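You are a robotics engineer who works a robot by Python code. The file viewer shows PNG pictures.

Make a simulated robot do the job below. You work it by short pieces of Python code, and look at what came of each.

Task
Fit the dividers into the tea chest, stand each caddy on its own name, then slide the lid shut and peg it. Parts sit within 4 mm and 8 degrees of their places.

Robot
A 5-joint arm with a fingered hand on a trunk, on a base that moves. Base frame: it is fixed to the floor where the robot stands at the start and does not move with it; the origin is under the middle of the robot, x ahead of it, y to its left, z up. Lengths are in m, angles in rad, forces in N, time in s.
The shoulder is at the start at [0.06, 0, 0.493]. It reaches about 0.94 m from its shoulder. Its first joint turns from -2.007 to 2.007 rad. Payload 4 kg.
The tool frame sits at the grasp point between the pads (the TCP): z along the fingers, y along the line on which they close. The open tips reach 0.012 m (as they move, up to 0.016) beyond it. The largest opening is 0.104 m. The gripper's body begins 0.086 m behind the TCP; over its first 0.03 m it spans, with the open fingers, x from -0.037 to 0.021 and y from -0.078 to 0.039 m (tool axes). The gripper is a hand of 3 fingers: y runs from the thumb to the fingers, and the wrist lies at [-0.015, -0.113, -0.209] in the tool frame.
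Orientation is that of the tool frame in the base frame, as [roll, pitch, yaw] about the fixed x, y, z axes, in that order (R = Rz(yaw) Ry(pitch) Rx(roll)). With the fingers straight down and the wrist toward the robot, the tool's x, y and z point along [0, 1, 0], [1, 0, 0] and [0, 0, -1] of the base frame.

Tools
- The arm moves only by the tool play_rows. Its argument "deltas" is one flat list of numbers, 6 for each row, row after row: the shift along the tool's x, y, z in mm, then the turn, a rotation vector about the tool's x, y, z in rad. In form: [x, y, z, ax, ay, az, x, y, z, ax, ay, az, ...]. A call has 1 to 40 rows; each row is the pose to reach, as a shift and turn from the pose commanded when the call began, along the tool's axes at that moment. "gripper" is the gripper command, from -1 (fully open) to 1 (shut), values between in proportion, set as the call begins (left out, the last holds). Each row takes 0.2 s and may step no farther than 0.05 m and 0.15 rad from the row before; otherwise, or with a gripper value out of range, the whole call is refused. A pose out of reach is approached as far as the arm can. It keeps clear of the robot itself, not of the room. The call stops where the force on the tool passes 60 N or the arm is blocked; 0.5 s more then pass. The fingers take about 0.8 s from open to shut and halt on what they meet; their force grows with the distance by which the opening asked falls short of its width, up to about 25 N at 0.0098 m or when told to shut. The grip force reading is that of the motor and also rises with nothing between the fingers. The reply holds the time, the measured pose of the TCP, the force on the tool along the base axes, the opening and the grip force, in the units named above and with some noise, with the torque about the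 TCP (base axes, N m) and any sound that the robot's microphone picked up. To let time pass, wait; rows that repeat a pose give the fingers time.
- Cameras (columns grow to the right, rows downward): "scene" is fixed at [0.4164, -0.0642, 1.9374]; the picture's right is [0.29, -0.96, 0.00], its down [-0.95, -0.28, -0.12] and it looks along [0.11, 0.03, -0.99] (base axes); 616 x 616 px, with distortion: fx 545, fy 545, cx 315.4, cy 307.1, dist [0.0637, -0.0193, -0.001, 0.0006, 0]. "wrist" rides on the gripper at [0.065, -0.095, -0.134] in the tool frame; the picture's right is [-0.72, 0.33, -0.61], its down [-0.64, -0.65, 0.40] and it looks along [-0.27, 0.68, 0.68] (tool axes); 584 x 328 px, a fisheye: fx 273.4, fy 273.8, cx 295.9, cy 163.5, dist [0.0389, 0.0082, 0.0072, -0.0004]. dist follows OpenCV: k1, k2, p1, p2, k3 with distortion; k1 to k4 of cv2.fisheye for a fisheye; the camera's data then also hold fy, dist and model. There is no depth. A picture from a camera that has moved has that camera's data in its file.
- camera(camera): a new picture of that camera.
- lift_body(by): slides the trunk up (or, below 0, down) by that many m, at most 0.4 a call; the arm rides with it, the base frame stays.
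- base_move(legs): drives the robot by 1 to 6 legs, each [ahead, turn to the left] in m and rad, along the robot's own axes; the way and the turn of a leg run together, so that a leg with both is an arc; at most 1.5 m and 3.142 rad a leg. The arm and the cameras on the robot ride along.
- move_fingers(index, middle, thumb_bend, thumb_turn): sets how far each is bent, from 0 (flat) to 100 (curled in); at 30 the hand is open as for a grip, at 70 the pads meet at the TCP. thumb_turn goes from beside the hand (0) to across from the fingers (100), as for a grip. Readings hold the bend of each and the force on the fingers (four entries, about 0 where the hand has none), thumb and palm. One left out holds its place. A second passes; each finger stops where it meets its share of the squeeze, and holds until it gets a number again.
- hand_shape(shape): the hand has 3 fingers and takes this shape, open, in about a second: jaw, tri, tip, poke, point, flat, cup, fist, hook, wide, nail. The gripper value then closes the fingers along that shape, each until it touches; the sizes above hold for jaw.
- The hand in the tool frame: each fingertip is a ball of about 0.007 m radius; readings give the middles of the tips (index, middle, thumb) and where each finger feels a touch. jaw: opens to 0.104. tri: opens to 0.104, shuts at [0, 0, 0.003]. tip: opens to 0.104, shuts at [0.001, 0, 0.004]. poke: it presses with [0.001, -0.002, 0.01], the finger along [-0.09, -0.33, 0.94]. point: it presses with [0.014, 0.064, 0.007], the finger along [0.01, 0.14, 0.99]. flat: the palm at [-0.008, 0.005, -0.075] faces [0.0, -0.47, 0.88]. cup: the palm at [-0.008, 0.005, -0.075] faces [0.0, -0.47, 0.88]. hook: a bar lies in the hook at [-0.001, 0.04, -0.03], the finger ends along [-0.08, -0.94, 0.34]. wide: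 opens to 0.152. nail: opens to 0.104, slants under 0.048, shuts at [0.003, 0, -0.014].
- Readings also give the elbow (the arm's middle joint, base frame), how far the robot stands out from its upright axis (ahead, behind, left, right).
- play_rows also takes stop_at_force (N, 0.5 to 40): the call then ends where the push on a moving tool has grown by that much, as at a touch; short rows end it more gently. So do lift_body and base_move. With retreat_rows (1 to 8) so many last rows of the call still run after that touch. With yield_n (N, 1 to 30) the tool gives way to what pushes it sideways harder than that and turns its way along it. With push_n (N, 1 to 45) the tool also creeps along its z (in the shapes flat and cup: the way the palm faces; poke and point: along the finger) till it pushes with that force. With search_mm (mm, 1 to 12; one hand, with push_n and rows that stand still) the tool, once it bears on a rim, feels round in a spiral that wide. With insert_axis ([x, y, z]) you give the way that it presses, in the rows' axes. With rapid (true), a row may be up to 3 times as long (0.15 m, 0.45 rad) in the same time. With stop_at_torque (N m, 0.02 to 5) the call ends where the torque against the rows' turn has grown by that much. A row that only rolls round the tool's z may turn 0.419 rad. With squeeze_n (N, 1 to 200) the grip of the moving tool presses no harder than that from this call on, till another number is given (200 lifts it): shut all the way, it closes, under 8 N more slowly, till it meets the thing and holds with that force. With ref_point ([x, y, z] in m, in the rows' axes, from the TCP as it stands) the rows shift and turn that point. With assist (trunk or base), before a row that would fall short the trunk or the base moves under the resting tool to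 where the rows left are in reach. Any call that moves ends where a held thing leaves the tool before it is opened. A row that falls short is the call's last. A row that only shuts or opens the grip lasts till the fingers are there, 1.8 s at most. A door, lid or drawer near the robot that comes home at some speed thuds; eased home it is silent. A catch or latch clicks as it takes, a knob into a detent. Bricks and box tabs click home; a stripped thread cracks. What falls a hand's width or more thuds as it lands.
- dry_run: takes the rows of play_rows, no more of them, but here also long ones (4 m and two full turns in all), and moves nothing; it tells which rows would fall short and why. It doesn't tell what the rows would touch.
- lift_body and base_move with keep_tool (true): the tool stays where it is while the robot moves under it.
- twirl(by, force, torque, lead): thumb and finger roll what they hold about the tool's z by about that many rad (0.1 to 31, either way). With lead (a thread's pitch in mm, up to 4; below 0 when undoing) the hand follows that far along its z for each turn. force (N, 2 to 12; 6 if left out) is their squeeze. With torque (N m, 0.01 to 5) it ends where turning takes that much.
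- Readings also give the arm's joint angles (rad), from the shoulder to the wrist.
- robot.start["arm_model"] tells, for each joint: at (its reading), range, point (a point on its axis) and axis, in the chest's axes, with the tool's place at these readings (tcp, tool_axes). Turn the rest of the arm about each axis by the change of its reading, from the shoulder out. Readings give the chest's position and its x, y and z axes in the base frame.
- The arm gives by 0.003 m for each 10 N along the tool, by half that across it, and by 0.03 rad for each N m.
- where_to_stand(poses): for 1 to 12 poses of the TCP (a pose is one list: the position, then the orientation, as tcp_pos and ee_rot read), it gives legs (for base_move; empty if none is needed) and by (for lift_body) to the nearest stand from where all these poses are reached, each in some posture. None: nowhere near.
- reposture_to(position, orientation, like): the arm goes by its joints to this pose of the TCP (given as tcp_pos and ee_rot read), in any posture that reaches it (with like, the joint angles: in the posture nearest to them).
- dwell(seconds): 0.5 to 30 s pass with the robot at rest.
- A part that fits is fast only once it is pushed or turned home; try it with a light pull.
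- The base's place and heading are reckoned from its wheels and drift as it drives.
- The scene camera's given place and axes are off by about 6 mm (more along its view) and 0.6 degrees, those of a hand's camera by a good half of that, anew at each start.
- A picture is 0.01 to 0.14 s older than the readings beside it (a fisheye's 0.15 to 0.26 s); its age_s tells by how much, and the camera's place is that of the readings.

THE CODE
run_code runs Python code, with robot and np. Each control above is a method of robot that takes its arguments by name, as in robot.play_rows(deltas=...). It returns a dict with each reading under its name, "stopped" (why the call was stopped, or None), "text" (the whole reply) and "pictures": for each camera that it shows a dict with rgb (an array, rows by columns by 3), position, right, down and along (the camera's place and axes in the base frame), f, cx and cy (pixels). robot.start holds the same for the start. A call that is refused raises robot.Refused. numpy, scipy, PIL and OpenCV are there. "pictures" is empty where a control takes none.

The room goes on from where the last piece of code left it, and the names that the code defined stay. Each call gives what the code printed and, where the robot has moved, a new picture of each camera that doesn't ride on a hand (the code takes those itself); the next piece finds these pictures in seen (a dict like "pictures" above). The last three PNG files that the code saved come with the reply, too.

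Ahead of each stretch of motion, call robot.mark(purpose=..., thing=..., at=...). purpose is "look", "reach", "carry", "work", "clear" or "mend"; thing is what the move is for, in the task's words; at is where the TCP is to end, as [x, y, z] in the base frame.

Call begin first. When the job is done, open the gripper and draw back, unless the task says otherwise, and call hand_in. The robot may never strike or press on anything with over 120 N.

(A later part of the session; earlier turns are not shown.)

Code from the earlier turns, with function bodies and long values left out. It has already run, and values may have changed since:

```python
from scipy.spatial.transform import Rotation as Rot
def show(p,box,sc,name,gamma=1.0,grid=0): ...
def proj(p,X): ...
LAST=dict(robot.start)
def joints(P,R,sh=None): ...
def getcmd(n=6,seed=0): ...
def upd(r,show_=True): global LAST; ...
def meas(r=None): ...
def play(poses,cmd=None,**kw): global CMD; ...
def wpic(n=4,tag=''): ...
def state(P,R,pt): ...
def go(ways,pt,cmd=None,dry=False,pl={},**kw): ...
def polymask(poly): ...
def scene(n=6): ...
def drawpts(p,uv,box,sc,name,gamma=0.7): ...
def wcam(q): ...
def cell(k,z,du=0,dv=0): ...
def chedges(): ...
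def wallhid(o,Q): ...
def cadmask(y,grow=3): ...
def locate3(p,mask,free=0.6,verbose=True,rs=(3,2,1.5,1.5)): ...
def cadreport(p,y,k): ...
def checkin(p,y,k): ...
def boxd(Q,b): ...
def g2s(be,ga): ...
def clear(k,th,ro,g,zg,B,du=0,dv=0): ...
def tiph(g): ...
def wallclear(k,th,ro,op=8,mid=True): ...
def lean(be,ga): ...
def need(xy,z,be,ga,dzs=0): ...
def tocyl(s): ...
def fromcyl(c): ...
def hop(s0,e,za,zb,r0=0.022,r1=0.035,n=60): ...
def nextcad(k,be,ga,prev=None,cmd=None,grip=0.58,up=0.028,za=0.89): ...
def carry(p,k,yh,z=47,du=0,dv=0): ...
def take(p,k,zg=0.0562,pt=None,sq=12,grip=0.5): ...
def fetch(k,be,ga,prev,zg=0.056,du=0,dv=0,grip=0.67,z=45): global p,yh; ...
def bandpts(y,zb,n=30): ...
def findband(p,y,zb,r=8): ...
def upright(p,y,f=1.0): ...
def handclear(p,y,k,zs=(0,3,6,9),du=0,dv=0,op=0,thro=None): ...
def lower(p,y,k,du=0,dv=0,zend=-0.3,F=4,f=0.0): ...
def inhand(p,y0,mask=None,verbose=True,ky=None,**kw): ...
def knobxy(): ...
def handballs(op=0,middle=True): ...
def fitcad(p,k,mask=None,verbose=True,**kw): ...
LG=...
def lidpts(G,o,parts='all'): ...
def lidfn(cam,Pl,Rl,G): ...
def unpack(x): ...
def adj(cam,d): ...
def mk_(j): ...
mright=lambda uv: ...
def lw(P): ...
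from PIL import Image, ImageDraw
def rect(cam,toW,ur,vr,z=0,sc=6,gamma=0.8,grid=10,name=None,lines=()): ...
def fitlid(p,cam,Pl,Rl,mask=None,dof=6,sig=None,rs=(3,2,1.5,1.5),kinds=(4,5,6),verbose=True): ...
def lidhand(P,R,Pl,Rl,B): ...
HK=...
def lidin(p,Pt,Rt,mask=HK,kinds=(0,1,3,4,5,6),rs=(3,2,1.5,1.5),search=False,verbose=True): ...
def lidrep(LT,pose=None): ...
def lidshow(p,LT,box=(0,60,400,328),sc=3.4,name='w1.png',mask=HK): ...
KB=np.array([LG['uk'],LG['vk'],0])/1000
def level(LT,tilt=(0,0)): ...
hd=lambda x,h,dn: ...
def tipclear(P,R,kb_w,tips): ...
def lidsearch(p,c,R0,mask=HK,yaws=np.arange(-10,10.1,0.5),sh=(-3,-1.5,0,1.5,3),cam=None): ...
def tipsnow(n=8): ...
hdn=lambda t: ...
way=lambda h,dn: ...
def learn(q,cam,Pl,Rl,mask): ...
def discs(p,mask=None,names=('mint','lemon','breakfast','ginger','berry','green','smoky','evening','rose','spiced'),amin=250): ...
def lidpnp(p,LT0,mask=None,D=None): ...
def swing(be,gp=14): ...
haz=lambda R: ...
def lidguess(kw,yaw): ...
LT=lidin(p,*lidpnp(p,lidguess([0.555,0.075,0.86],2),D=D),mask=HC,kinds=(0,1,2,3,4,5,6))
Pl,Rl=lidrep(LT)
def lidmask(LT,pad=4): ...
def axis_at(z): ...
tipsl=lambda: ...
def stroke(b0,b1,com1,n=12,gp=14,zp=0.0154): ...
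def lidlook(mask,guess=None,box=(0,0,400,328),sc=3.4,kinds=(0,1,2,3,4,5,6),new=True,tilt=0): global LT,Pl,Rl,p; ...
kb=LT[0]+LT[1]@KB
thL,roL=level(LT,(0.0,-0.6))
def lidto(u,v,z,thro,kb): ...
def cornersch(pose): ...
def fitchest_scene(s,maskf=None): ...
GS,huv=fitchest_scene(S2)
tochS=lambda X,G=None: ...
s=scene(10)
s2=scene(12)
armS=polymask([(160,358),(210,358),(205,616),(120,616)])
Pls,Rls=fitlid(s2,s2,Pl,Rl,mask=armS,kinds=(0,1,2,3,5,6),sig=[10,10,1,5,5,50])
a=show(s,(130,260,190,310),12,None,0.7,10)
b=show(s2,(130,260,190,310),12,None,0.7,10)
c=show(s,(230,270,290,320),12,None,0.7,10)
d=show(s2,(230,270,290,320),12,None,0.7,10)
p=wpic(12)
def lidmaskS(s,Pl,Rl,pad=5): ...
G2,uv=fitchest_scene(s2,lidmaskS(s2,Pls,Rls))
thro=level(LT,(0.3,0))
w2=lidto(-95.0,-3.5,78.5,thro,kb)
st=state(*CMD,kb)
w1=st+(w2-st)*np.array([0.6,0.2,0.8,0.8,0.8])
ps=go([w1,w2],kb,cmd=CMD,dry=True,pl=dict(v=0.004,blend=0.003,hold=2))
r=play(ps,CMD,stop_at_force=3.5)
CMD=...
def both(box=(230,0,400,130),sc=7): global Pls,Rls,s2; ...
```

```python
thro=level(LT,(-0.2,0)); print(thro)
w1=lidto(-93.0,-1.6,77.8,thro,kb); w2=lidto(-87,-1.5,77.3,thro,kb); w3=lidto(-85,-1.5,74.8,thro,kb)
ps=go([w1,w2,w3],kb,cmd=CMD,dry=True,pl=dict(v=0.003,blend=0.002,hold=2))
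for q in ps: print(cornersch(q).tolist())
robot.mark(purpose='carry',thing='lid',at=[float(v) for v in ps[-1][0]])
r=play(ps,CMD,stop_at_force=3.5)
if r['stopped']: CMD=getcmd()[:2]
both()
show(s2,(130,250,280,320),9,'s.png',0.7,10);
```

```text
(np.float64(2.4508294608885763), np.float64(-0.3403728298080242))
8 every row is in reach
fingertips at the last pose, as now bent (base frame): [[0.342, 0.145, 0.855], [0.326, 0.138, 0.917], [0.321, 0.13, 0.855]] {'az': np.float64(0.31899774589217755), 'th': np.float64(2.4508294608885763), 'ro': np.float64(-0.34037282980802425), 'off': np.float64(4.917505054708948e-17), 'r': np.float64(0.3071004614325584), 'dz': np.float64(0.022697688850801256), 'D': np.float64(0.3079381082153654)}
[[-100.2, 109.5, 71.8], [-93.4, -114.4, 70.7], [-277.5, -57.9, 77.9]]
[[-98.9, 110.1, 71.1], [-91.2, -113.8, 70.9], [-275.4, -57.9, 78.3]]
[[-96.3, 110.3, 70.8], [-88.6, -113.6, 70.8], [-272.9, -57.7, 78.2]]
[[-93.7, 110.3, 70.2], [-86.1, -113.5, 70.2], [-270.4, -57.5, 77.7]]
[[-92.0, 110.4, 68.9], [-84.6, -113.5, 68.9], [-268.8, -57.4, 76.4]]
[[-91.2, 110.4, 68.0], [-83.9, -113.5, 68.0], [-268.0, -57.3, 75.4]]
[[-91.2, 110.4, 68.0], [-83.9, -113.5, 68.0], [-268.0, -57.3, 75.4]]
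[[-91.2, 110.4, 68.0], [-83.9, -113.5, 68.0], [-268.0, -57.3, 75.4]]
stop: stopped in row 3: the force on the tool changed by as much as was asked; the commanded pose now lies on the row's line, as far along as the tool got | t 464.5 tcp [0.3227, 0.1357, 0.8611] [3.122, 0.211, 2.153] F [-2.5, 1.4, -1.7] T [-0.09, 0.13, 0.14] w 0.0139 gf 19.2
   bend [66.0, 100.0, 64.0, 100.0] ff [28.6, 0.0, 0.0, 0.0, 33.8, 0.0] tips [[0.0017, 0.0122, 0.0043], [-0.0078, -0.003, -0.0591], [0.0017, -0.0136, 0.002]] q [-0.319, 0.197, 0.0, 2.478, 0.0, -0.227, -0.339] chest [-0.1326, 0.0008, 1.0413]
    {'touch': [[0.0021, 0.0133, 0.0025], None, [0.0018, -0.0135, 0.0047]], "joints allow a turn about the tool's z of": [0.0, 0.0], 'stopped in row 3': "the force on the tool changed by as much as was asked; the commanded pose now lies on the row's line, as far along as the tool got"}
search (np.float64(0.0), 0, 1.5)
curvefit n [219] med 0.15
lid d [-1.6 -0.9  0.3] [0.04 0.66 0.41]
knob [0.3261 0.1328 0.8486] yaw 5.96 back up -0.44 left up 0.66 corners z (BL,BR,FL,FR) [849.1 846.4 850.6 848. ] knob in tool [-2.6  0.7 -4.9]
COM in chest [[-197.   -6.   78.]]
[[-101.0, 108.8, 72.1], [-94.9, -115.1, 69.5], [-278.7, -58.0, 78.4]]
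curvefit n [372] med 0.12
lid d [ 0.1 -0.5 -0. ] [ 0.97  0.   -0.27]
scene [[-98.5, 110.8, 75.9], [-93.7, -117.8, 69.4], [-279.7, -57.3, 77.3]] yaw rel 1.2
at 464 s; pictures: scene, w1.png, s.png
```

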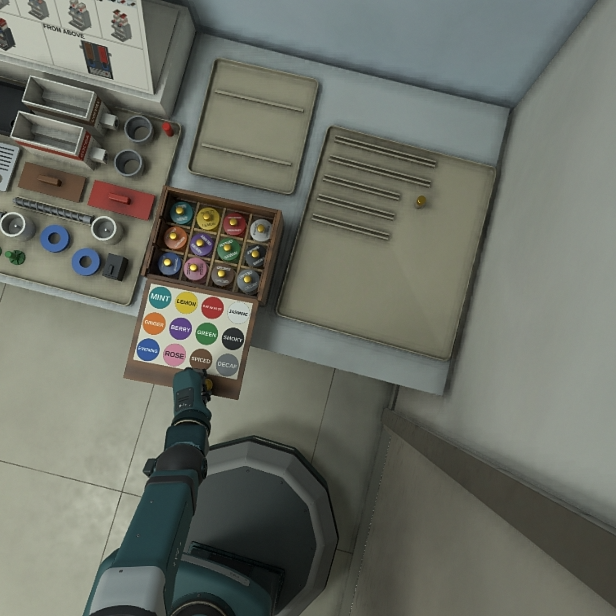

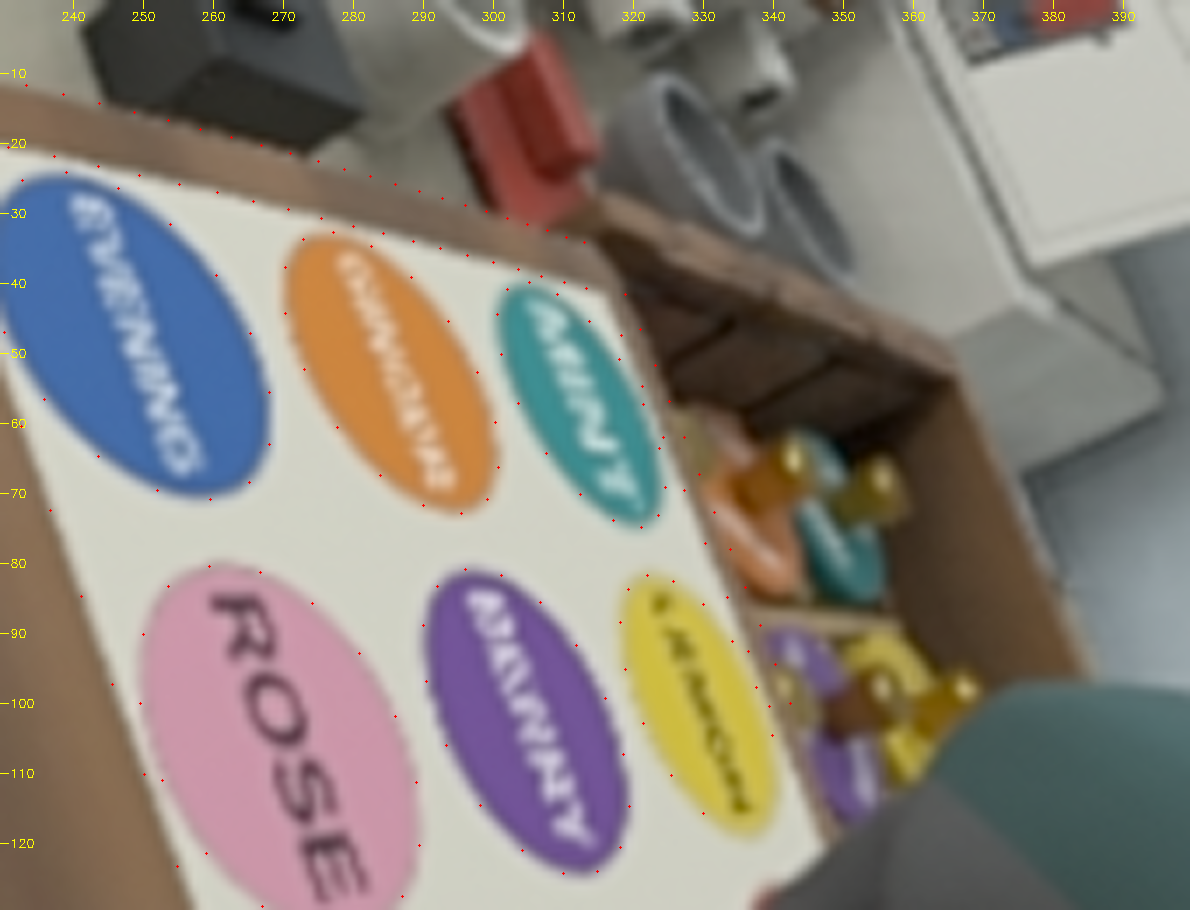

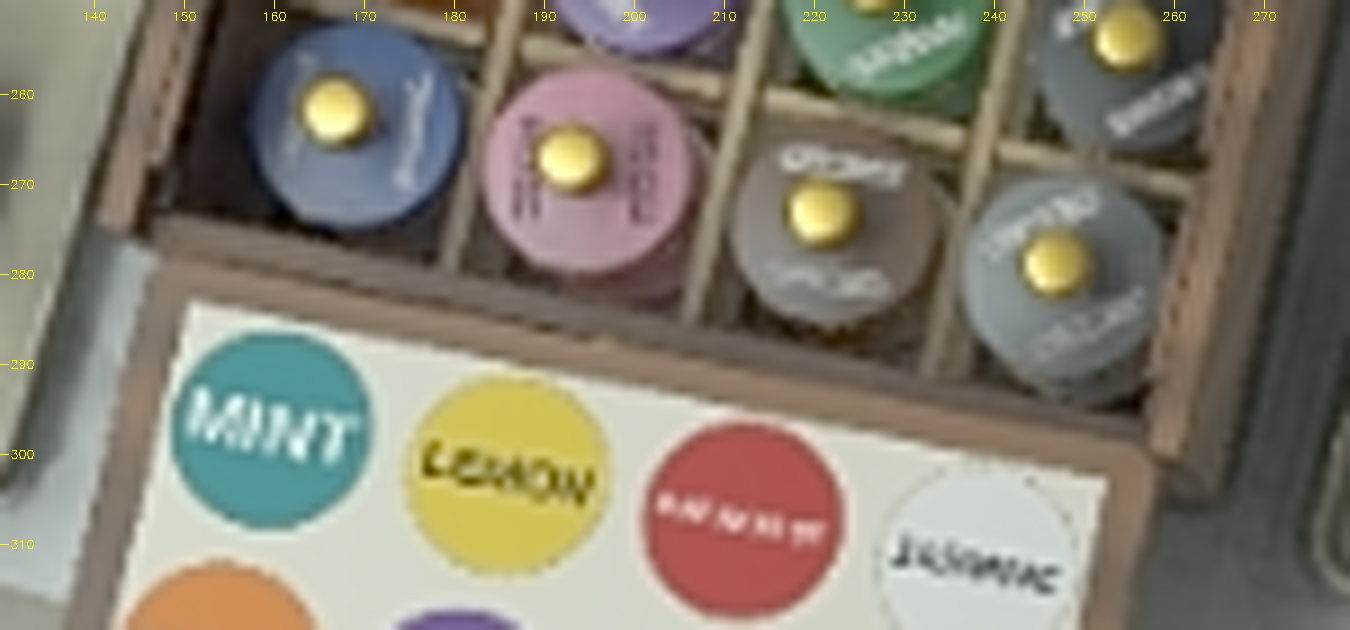

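```python
thro=level(LT,(-0.2,0)); print(thro)
c=cornersch(CMD); v0=(c[0,1]+c[1,1])/2; print(v0)
w0=lidto(-95.6,v0+3.6,77.8,thro,kb); w1=lidto(-92.0,v0+3.6,77.8,thro,kb); w2=lidto(-87,v0+3.2,77.3,thro,kb); w3=lidto(-85.5,v0+3.0,75.3,thro,kb)
ps=go([w0,w1,w2,w3],kb,cmd=CMD,dry=True,pl=dict(v=0.0025,blend=0.001,hold=2))
for q in ps: print(cornersch(q).tolist())
robot.mark(purpose='carry',thing='lid',at=[float(v) for v in ps[-1][0]])
r=play(ps,CMD,stop_at_force=4)
if r['stopped']: CMD=getcmd()[:2]
both()
show(s2,(130,250,280,320),9,'s.png',0.7,10);
```

```text
(np.float64(2.4485261073691156), np.float64(-0.35821180336048747))
-3.1499999999999986
9 every row is in reach
fingertips at the last pose, as now bent (base frame): [[0.343, 0.145, 0.855], [0.327, 0.139, 0.917], [0.32, 0.13, 0.857]] {'az': np.float64(0.3198392099660062), 'th': np.float64(2.4485261073691156), 'ro': np.float64(-0.35821180336048736), 'off': np.float64(-4.870513145914354e-17), 'r': np.float64(0.3067606908627296), 'dz': np.float64(0.022989842112836056), 'D': np.float64(0.30762095880962387)}
[[-102.4, 111.4, 71.3], [-93.2, -112.4, 70.6], [-277.9, -57.7, 78.4]]
[[-101.4, 112.2, 71.0], [-91.4, -111.6, 71.0], [-276.2, -57.5, 78.4]]
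[[-99.1, 112.2, 71.0], [-89.4, -111.6, 71.0], [-274.1, -57.4, 78.4]]
[[-96.7, 112.0, 70.7], [-87.2, -111.8, 70.7], [-271.9, -57.4, 78.2]]
[[-94.4, 111.9, 70.4], [-85.2, -111.9, 70.4], [-269.8, -57.3, 77.8]]
[[-93.2, 111.7, 69.3], [-84.1, -112.1, 69.3], [-268.7, -57.4, 76.7]]
[[-92.5, 111.7, 68.5], [-83.5, -112.2, 68.5], [-268.1, -57.4, 75.9]]
[[-92.5, 111.7, 68.5], [-83.5, -112.2, 68.5], [-268.1, -57.4, 75.9]]
[[-92.5, 111.7, 68.5], [-83.5, -112.2, 68.5], [-268.1, -57.4, 75.9]]
stop: stopped in row 4: the force on the tool changed by as much as was asked; the commanded pose now lies on the row's line, as far along as the tool got | t 465.8 tcp [0.3241, 0.1375, 0.8603] [3.129, 0.227, 2.181] F [-1.7, 0.7, -1.5] T [-0.12, 0.09, 0.09] w 0.0142 gf 19.8
   bend [66.0, 100.0, 64.0, 100.0] ff [30.4, 0.1, 0.0, 0.0, 35.2, 0.0] tips [[0.0025, 0.0119, 0.0034], [-0.0078, -0.003, -0.0591], [0.0021, -0.0147, 0.0024]] q [-0.325, 0.202, 0.0, 2.47, 0.0, -0.222, -0.361] chest [-0.1326, 0.0008, 1.0413]
    {'touch': [[0.0019, 0.0123, 0.0018], None, [0.0028, -0.0145, 0.0042]], "joints allow a turn about the tool's z of": [0.0, 0.0], 'stopped in row 4': "the force on the tool changed by as much as was asked; the commanded pose now lies on the row's line, as far along as the tool got"}
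search (np.float64(-1.0), 3, 1.5)
curvefit n [218] med 0.16
lid d [-0.8 -4.  -1.2] [-0.63  1.32  0.9 ]
knob [0.327  0.1338 0.8487] yaw 5.19 back up -0.13 left up 1.58 corners z (BL,BR,FL,FR) [852.8 846.5 853.3 847. ] knob in tool [-2.2 -0.2 -4.9]
COM in chest [[-195.   -6.   80.]]
[[-97.8, 107.5, 75.8], [-94.7, -116.4, 69.6], [-277.8, -57.0, 78.5]]
curvefit n [378] med 0.11
lid d [0.  1.1 0. ] [0.01 0.   0.2 ]
scene [[-96.2, 111.6, 77.7], [-92.6, -117.1, 71.3], [-278.3, -55.6, 78.5]] yaw rel 0.9
at 466 s; pictures: scene, w1.png, s.png
```

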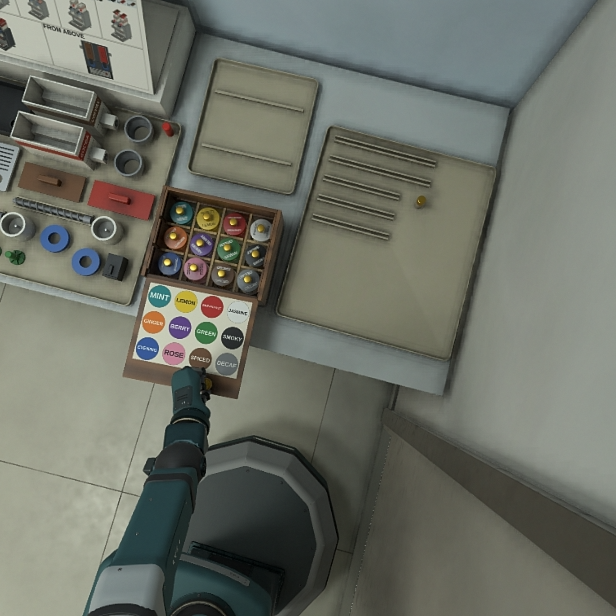

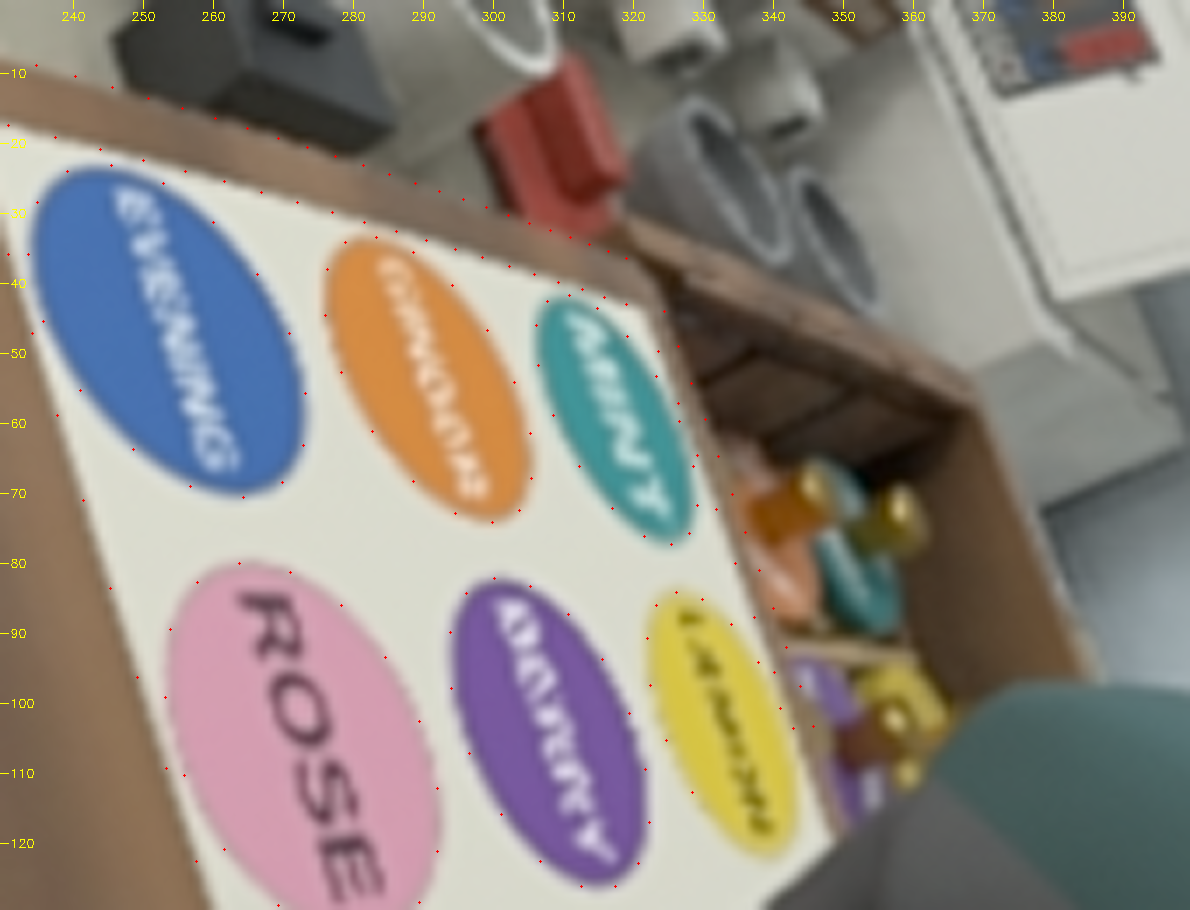

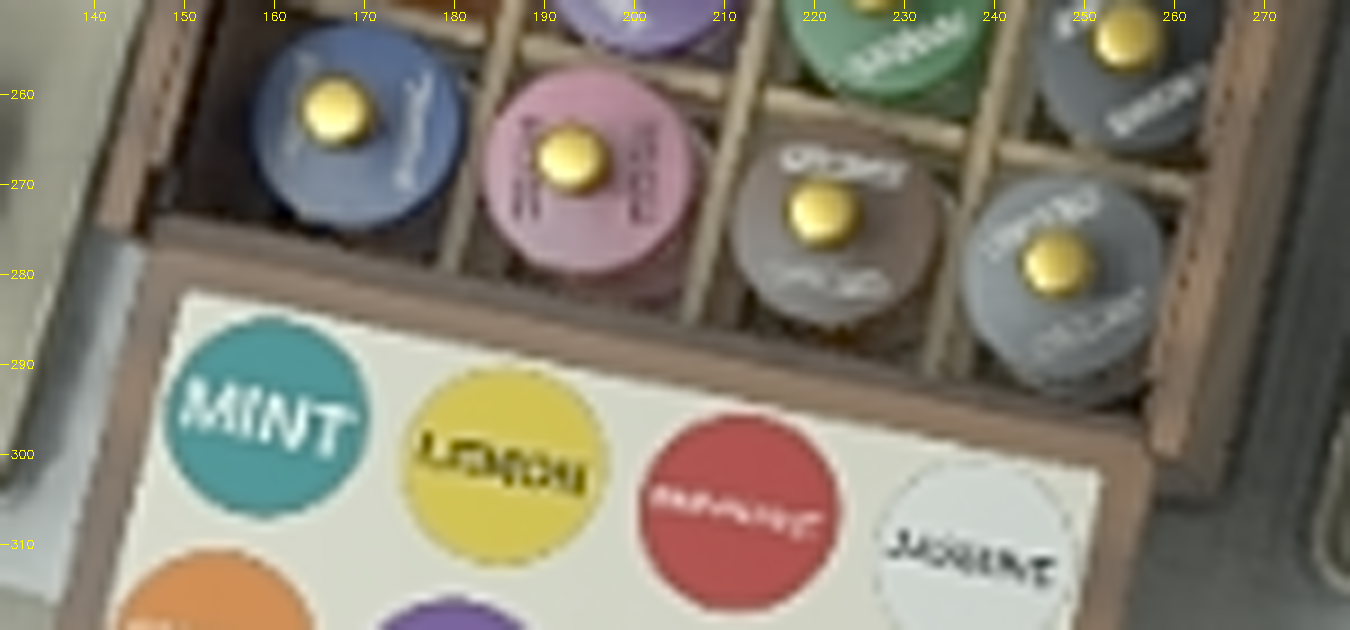

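```python
r=upd(robot.dwell(seconds=0.5))
Pm,Rm=meas(); print(CMD[0],Pm,np.degrees(Rot.from_matrix(Rm@CMD[1].T).as_rotvec()))
CMD=getcmd()[:2]
both()
print(cornersch((Pm,Rm)).tolist())
print(joints(*CMD))
show(p,(220,150,360,280),8,'w.png',0.7,10);
```

```text
stop: None | t 466.4 tcp [0.3242, 0.1373, 0.8616] [3.129, 0.227, 2.181] F [-1.2, 1.1, -1.8] T [-0.13, 0.09, 0.13] w 0.0142 gf 19.5
   bend [66.0, 100.0, 64.0, 100.0] ff [30.5, 0.0, 0.1, 0.1, 35.1, 0.1] tips [[0.0025, 0.0119, 0.0034], [-0.0078, -0.003, -0.0591], [0.0021, -0.0147, 0.0024]] q [-0.323, 0.201, 0.0, 2.47, 0.0, -0.22, -0.363] chest [-0.1326, 0.0007, 1.0413]
    {'mean force': [-1.22, 1.1, -1.53], 'touch': [[0.0022, 0.0121, 0.002], None, [0.0028, -0.0131, 0.0039]]}
[0.3241 0.1363 0.8615] [0.3242 0.1373 0.8616] [-0.1587  0.091   0.3344]
search (np.float64(1.0), 1.5, 0)
curvefit n [215] med 0.14
lid d [-0.7 -1.4  0.1] [ 0.2  -0.05  0.77]
knob [0.3269 0.1338 0.8488] yaw 5.39 back up -0.1 left up 1.53 corners z (BL,BR,FL,FR) [852.8 846.7 853.2 847.1] knob in tool [-2.1 -0.2 -4.9]
COM in chest [[-195.   -6.   80.]]
[[-98.4, 108.1, 75.8], [-94.5, -115.8, 69.8], [-277.8, -57.0, 78.5]]
curvefit n [378] med 0.12
lid d [-0.1  0.5  0.1] [0.02 0.01 0.22]
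scene [[-97.0, 111.7, 77.7], [-92.5, -117.0, 71.5], [-278.5, -56.2, 78.6]] yaw rel 1.12
[[-99.3, 110.1, 75.1], [-94.1, -113.8, 69.7], [-277.7, -56.0, 78.7]]
{'az': np.float64(0.3253828822177069), 'th': np.float64(2.4483398808997645), 'ro': np.float64(-0.35643418357722584), 'off': np.float64(-0.0010233594806878293), 'r': np.float64(0.29829894008822566), 'dz': np.float64(0.025696719882533747), 'D': np.float64(0.29940370583959086)}
at 466 s; pictures: scene, w1.png, w.png
```

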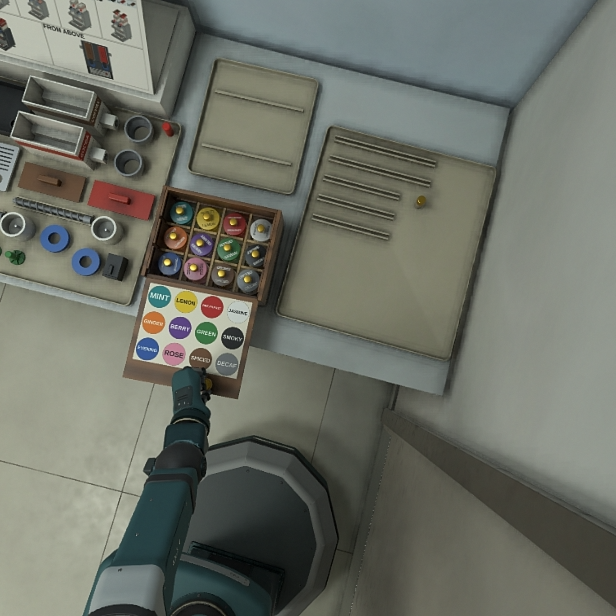

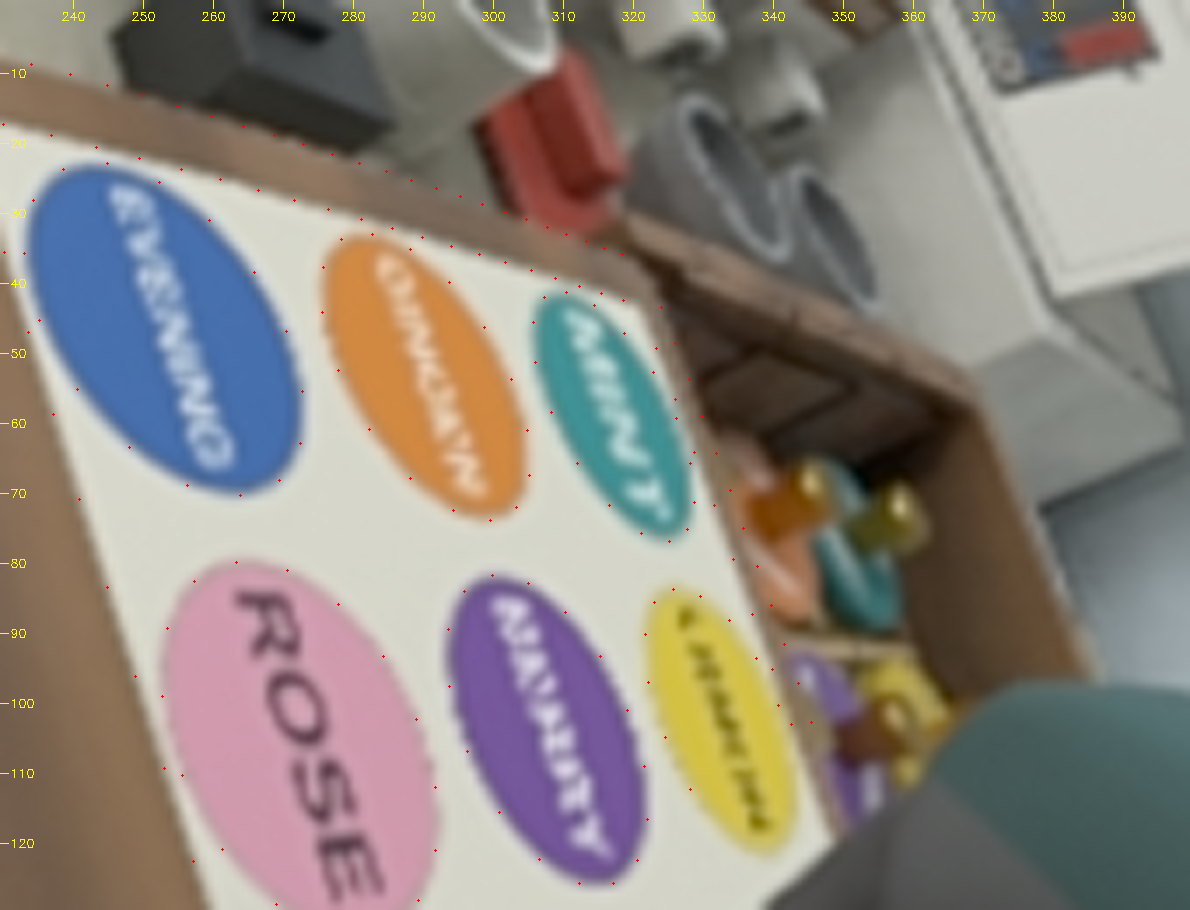

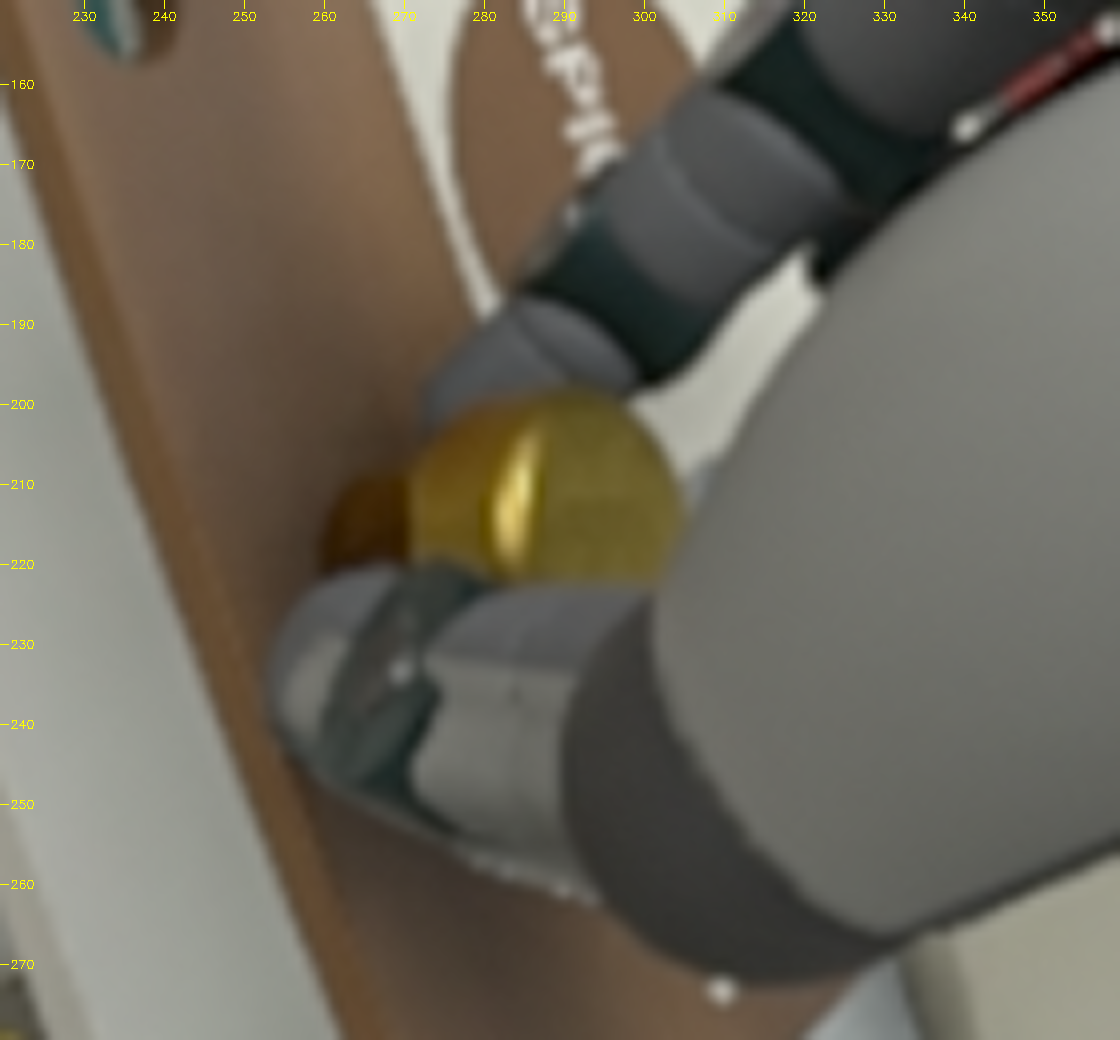

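```python
thro=level(LT,(0,0.6)); print(thro)
w0=lidto(-94.4,2.2,79.0,thro,kb)
ps=go([w0],kb,cmd=CMD,dry=True,pl=dict(v=0.003,blend=0.001,hold=2))
for q in ps: print(cornersch(q).tolist())
robot.mark(purpose='carry',thing='lid',at=[float(v) for v in ps[-1][0]])
r=play(ps,CMD,stop_at_force=4)
if r['stopped']: CMD=getcmd()[:2]
both(); print(cornersch(meas()).tolist())
show(s2,(130,250,280,320),9,'s.png',0.7,10);
```

```text
(np.float64(2.450174203051172), np.float64(-0.3831890955904321))
4 every row is in reach
fingertips at the last pose, as now bent (base frame): [[0.334, 0.146, 0.858], [0.318, 0.141, 0.92], [0.312, 0.131, 0.859]] {'az': np.float64(0.33030575110990373), 'th': np.float64(2.450174203051172), 'ro': np.float64(-0.3831890955904321), 'off': np.float64(5.215358860831251e-17), 'r': np.float64(0.3000341510939109), 'dz': np.float64(0.025861103192602153), 'D': np.float64(0.3011466228948652)}
[[-100.1, 111.1, 74.6], [-93.3, -112.8, 70.4], [-277.3, -56.3, 78.5]]
[[-101.8, 114.0, 73.4], [-92.0, -109.7, 71.0], [-276.8, -55.6, 78.5]]
[[-101.8, 114.0, 73.4], [-92.0, -109.7, 71.0], [-276.8, -55.6, 78.5]]
[[-101.8, 114.0, 73.4], [-92.0, -109.7, 71.0], [-276.8, -55.6, 78.5]]
stop: None | t 467.6 tcp [0.3247, 0.1382, 0.862] [3.136, 0.241, 2.203] F [-0.2, 0.6, -3.2] T [-0.11, 0.13, 0.03] w 0.0139 gf 19.9
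   bend [66.0, 100.0, 64.0, 100.0] ff [28.2, 0.0, 0.0, 0.0, 36.7, 0.0] tips [[0.0025, 0.0119, 0.0034], [-0.0078, -0.003, -0.0591], [0.0021, -0.0147, 0.0024]] q [-0.328, 0.202, 0.0, 2.466, 0.0, -0.216, -0.387] chest [-0.1326, 0.0007, 1.0413]
    {'mean force': [-0.98, 0.23, -2.0], 'touch': [[0.0024, 0.0121, 0.0017], None, [0.0042, -0.0138, 0.0044]], "joints allow a turn about the tool's z of": [0.0, 0.0]}
search (np.float64(-1.0), 3, 1.5)
curvefit n [213] med 0.14
lid d [-0.8 -3.4 -0. ] [-0.06  0.69  0.65]
knob [0.3277 0.1355 0.8486] yaw 5.28 back up -0.18 left up 1.3 corners z (BL,BR,FL,FR) [851.7 846.5 852.4 847.2] knob in tool [-2.1 -0.2 -4.8]
COM in chest [[-194.   -4.   79.]]
[[-97.2, 109.4, 74.7], [-93.8, -114.6, 69.6], [-276.9, -55.4, 78.4]]
curvefit n [376] med 0.12
lid d [-0.3 -0.4  0.1] [ 0.03  0.   -0.03]
scene [[-95.6, 111.7, 76.6], [-92.6, -117.0, 71.3], [-278.2, -55.0, 78.4]] yaw rel 0.76
[[-97.5, 109.6, 74.5], [-94.1, -114.3, 69.8], [-277.2, -55.1, 79.0]]
at 468 s; pictures: scene, w1.png, s.png
```

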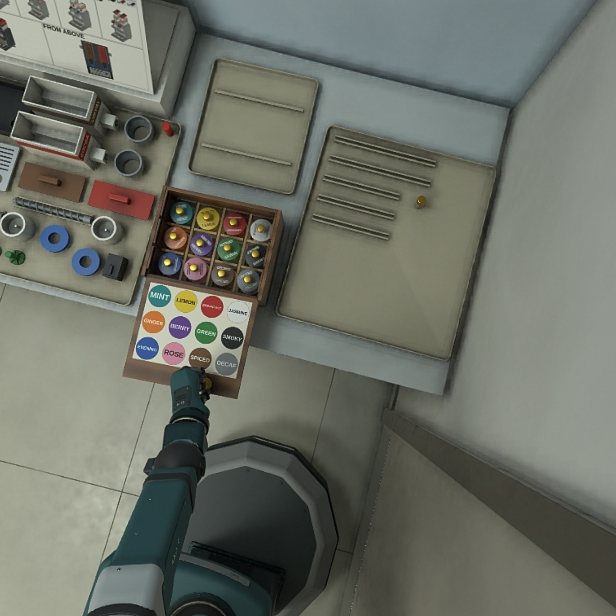

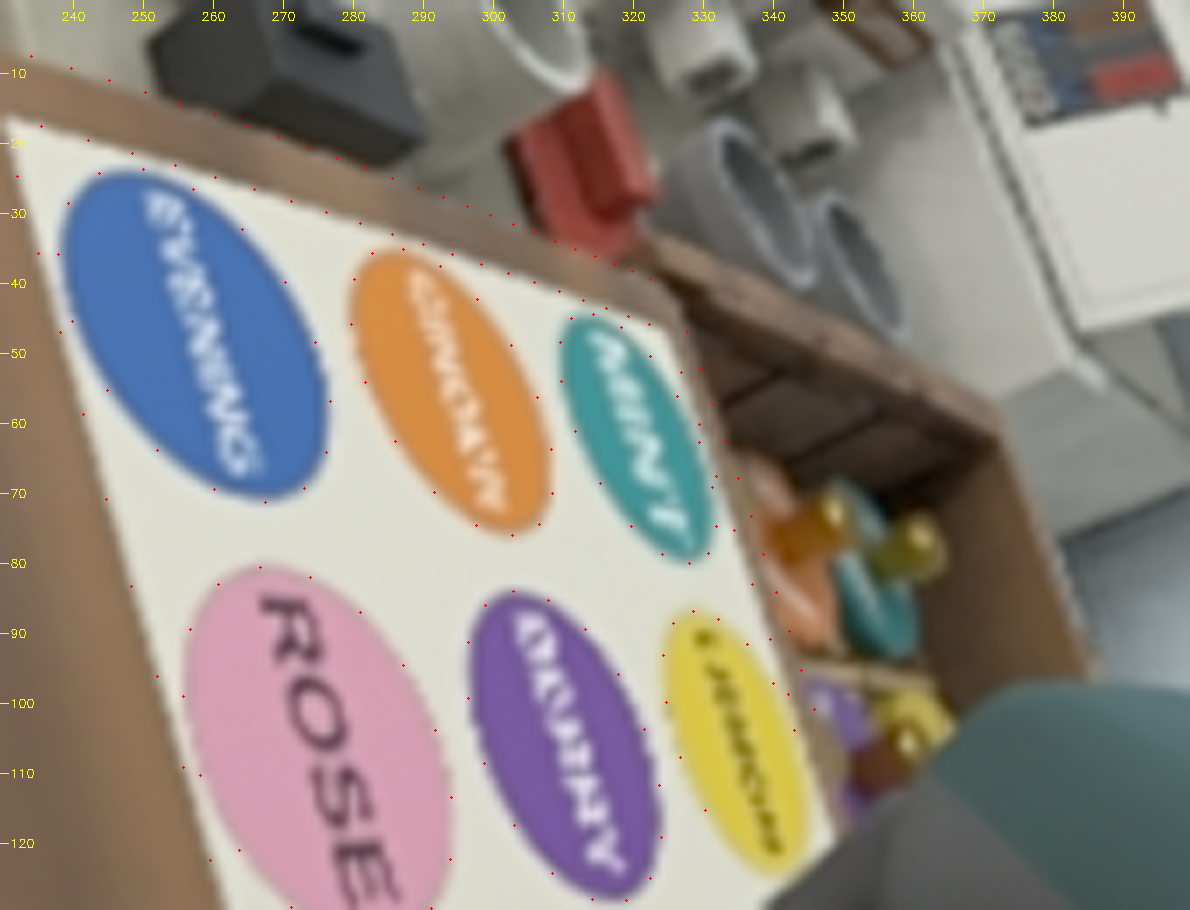

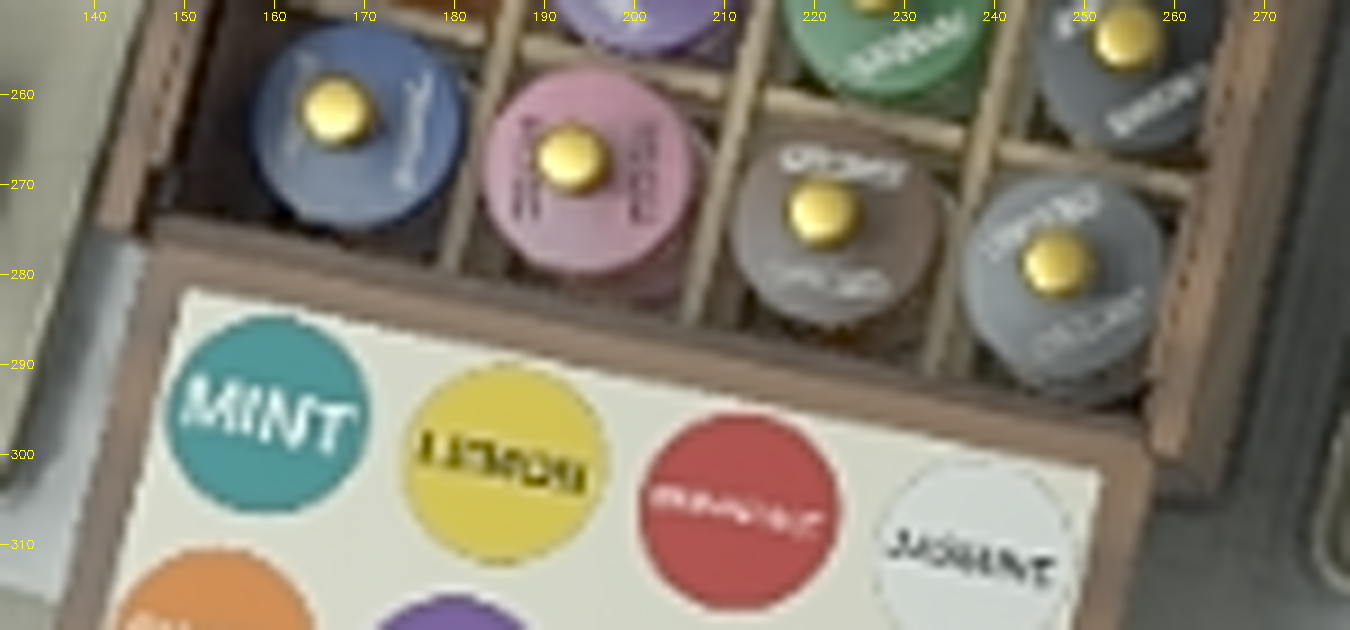

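```python
thro=level(LT,(0,0.3)); print(thro)
w0=lidto(-93.6,1.2,78.6,thro,kb)
ps=go([w0],kb,cmd=CMD,dry=True,pl=dict(v=0.003,blend=0.001,hold=2))
for q in ps: print(cornersch(q).tolist())
robot.mark(purpose='carry',thing='lid',at=[float(v) for v in ps[-1][0]])
r=play(ps,CMD,stop_at_force=4)
if r['stopped']: CMD=getcmd()[:2]
both(); print(cornersch(meas()).tolist())
show(s2,(130,250,280,320),9,'s.png',0.7,10);
```

```text
(np.float64(2.4509789094585477), np.float64(-0.4110974573347278))
4 every row is in reach
fingertips at the last pose, as now bent (base frame): [[0.334, 0.146, 0.857], [0.318, 0.141, 0.92], [0.313, 0.131, 0.859]] {'az': np.float64(0.3321482741155889), 'th': np.float64(2.4509789094585477), 'ro': np.float64(-0.4110974573347276), 'off': np.float64(5.4148502472175274e-17), 'r': np.float64(0.3007392917015351), 'dz': np.float64(0.025917950257322797), 'D': np.float64(0.30185404042133024)}
[[-98.8, 111.2, 73.5], [-92.8, -112.7, 70.4], [-276.6, -55.6, 78.4]]
[[-100.4, 113.1, 72.4], [-91.8, -110.8, 71.2], [-276.3, -55.7, 78.3]]
[[-100.4, 113.1, 72.4], [-91.8, -110.8, 71.2], [-276.3, -55.7, 78.3]]
[[-100.4, 113.1, 72.4], [-91.8, -110.8, 71.2], [-276.3, -55.7, 78.3]]
stop: None | t 468.9 tcp [0.3244, 0.1364, 0.8618] [3.138, 0.257, 2.223] F [0.0, 1.0, -1.7] T [-0.1, 0.15, -0.02] w 0.0138 gf 20.0
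   bend [66.0, 100.0, 64.0, 100.0] ff [28.4, 0.1, 0.0, 0.0, 36.7, 0.0] tips [[0.0025, 0.0119, 0.0034], [-0.0078, -0.003, -0.0591], [0.0031, -0.0138, 0.0026]] q [-0.328, 0.202, 0.0, 2.468, 0.0, -0.22, -0.414] chest [-0.1326, 0.0007, 1.0413]
    {'mean force': [-0.06, 0.11, -1.89], 'touch': [[0.002, 0.0117, 0.0027], None, [0.0042, -0.0144, 0.0034]], "joints allow a turn about the tool's z of": [0.0, 0.0]}
search (np.float64(-1.0), -1.5, 1.5)
curvefit n [216] med 0.16
lid d [-1.2  0.6 -0.1] [-0.3   0.1  -0.44]
knob [0.3284 0.1351 0.8486] yaw 6.12 back up 0.09 left up 0.48 corners z (BL,BR,FL,FR) [850.3 848.4 850.  848. ] knob in tool [-2.2 -0.3 -4.9]
COM in chest [[-195.   -4.   79.]]
[[-98.9, 111.5, 73.3], [-92.2, -112.4, 71.4], [-276.2, -55.8, 78.4]]
curvefit n [370] med 0.13
lid d [-0.4 -1.1  2.3] [0.01 0.   0.19]
scene [[-97.9, 113.5, 77.4], [-90.7, -115.2, 75.5], [-277.4, -56.6, 80.7]] yaw rel 1.82
[[-99.6, 109.5, 74.0], [-93.7, -114.4, 71.9], [-277.5, -57.1, 78.9]]
at 469 s; pictures: scene, w1.png, s.png
```

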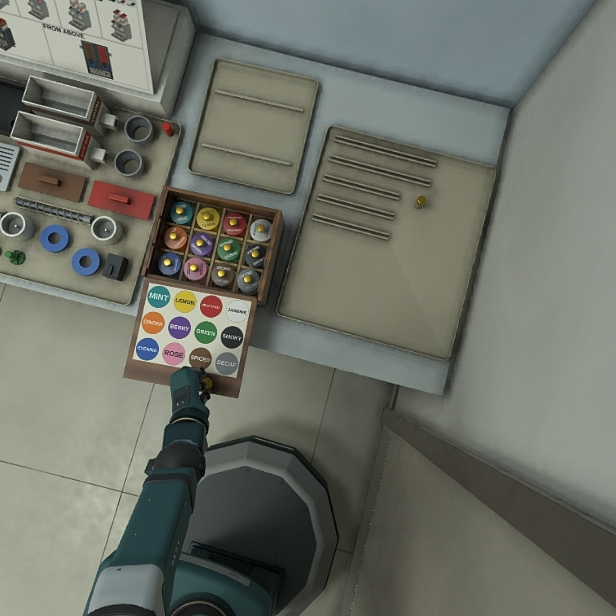

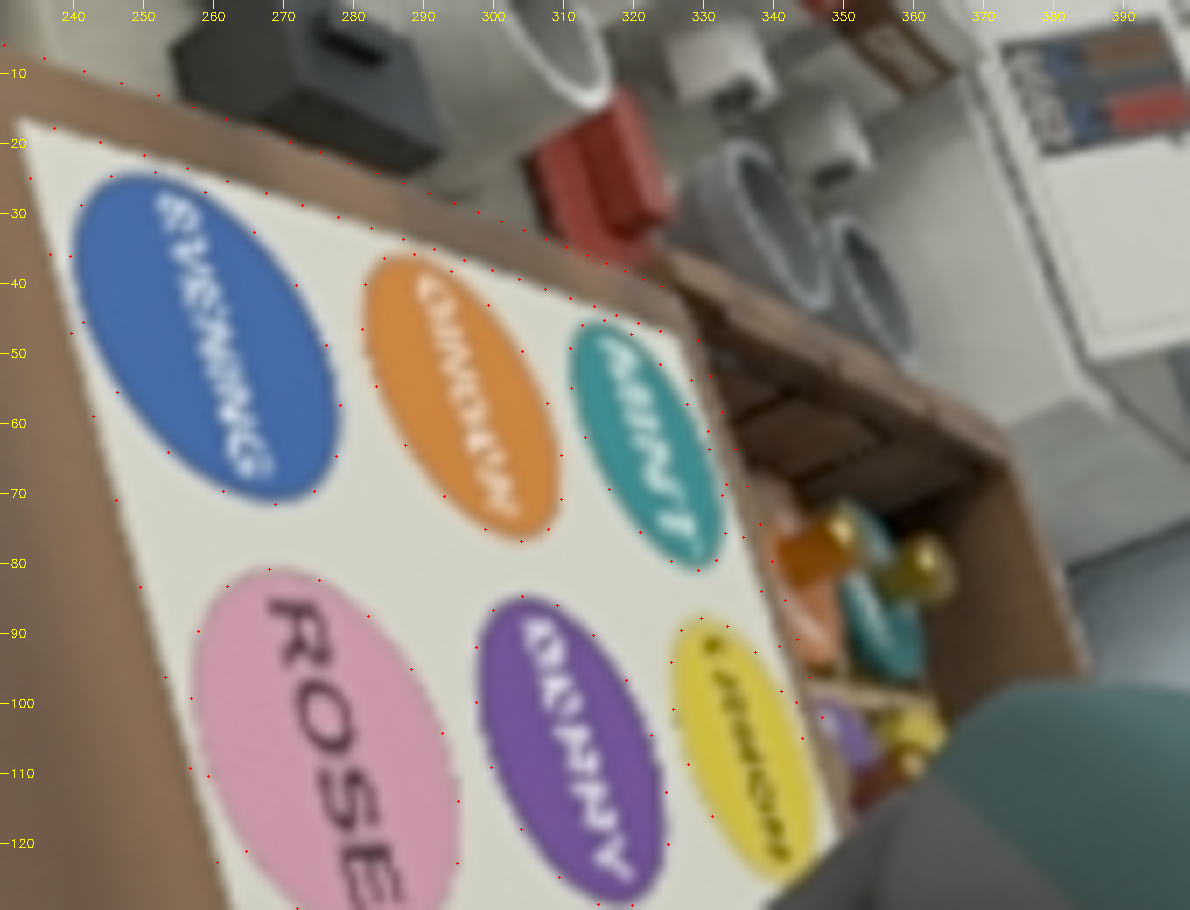

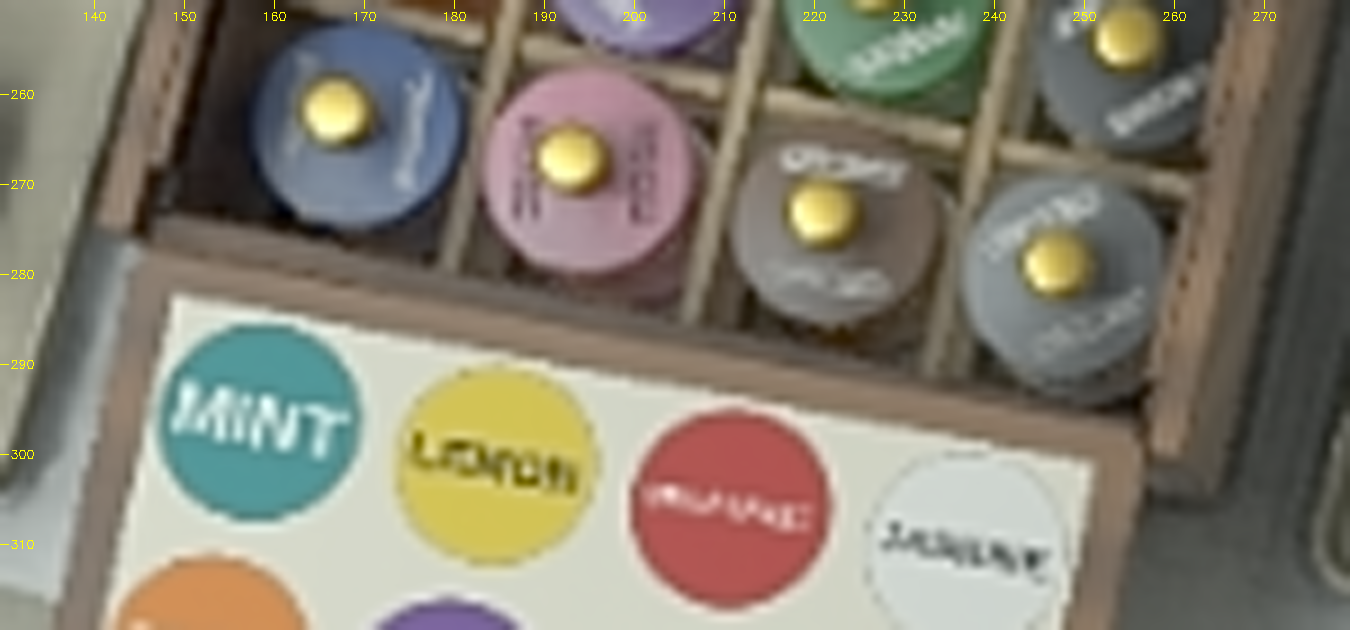

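```python
thro=level(LT,(-0.1,0.2)); print(thro)
c=cornersch(CMD); v0=(c[0,1]+c[1,1])/2; u0=(c[0,0]+c[1,0])/2+2.5; print(u0,v0)
w0=lidto(u0+2.5,v0-0.2,78.6,thro,kb); w1=lidto(u0+5.0,v0-1.3,78.0,thro,kb); w2=lidto(u0+7.5,v0-1.3,77.0,thro,kb); w3=lidto(u0+8,v0-1.0,74.8,thro,kb)
ps=go([w0,w1,w2,w3],kb,cmd=CMD,dry=True,pl=dict(v=0.0025,blend=0.001,hold=2))
for q in ps: print(cornersch(q).tolist())
robot.mark(purpose='carry',thing='lid',at=[float(v) for v in ps[-1][0]])
r=play(ps,CMD,stop_at_force=3.5)
if r['stopped']: CMD=getcmd()[:2]
both(); print(cornersch(meas()).tolist())
show(s2,(130,250,280,320),9,'s.png',0.7,10);
```

```text
(np.float64(2.4553550494508034), np.float64(-0.41742502272793297))
-93.05000000000001 -0.45000000000000284
8 every row is in reach
fingertips at the last pose, as now bent (base frame): [[0.342, 0.146, 0.854], [0.327, 0.142, 0.916], [0.321, 0.131, 0.855]] {'az': np.float64(0.32629225109261384), 'th': np.float64(2.4553550494508034), 'ro': np.float64(-0.41742502272793264), 'off': np.float64(1.2174507941703668e-17), 'r': np.float64(0.30920381105558076), 'dz': np.float64(0.02298354616802878), 'D': np.float64(0.31005683376721954)}
[[-98.1, 111.4, 72.9], [-91.2, -112.5, 71.4], [-275.3, -56.1, 78.5]]
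[[-96.6, 111.1, 72.2], [-89.4, -112.7, 71.3], [-273.6, -56.5, 78.7]]
[[-94.2, 110.3, 71.6], [-87.4, -113.6, 70.8], [-271.5, -57.0, 78.2]]
[[-92.0, 110.2, 70.8], [-85.4, -113.7, 70.0], [-269.4, -56.9, 77.4]]
[[-91.0, 110.3, 69.4], [-84.5, -113.6, 68.6], [-268.5, -56.7, 75.9]]
[[-90.8, 110.5, 68.4], [-84.3, -113.5, 67.6], [-268.3, -56.6, 74.9]]
[[-90.8, 110.5, 68.4], [-84.3, -113.5, 67.6], [-268.3, -56.6, 74.9]]
[[-90.8, 110.5, 68.4], [-84.3, -113.5, 67.6], [-268.3, -56.6, 74.9]]
stop: None | t 470.6 tcp [0.3336, 0.1366, 0.8575] [3.14, 0.26, 2.222] F [0.0, -0.2, -0.3] T [-0.05, 0.0, -0.05] w 0.014 gf 19.4
   bend [66.0, 100.0, 64.0, 100.0] ff [31.6, 0.0, 0.0, 0.0, 25.5, 0.0] tips [[0.0015, 0.0124, 0.0027], [-0.0078, -0.003, -0.0591], [0.0031, -0.0138, 0.0026]] q [-0.323, 0.23, 0.0, 2.443, 0.0, -0.223, -0.417] chest [-0.1326, 0.0007, 1.0413]
    {'mean force': [0.32, -0.39, -0.54], 'touch': [[0.0016, 0.0125, 0.0023], None, [0.0022, -0.0128, 0.0029]], "joints allow a turn about the tool's z of": [0.0, 0.0]}
search (np.float64(1.5), 1.5, 0)
curvefit n [214] med 0.14
lid d [-1.  -1.4 -0.4] [-0.11 -0.61  0.53]
knob [0.3368 0.1343 0.8452] yaw 7.08 back up 0.42 left up -0.2 corners z (BL,BR,FL,FR) [846.  846.8 844.5 845.3] knob in tool [-2.7 -0.4 -4.8]
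COM in chest [[-187.   -4.   75.]]
[[-93.4, 112.9, 69.0], [-82.9, -110.9, 69.8], [-267.9, -57.3, 75.0]]
curvefit n [371] med 0.11
lid d [ 0.1 -0.7 -0. ] [ 0.85 -0.   -0.32]
scene [[-90.8, 114.7, 72.6], [-81.8, -113.9, 70.1], [-269.0, -56.8, 74.1]] yaw rel 2.26
[[-92.7, 111.1, 69.7], [-83.2, -112.7, 70.0], [-268.0, -58.3, 74.6]]
at 471 s; pictures: scene, w1.png, s.png
```

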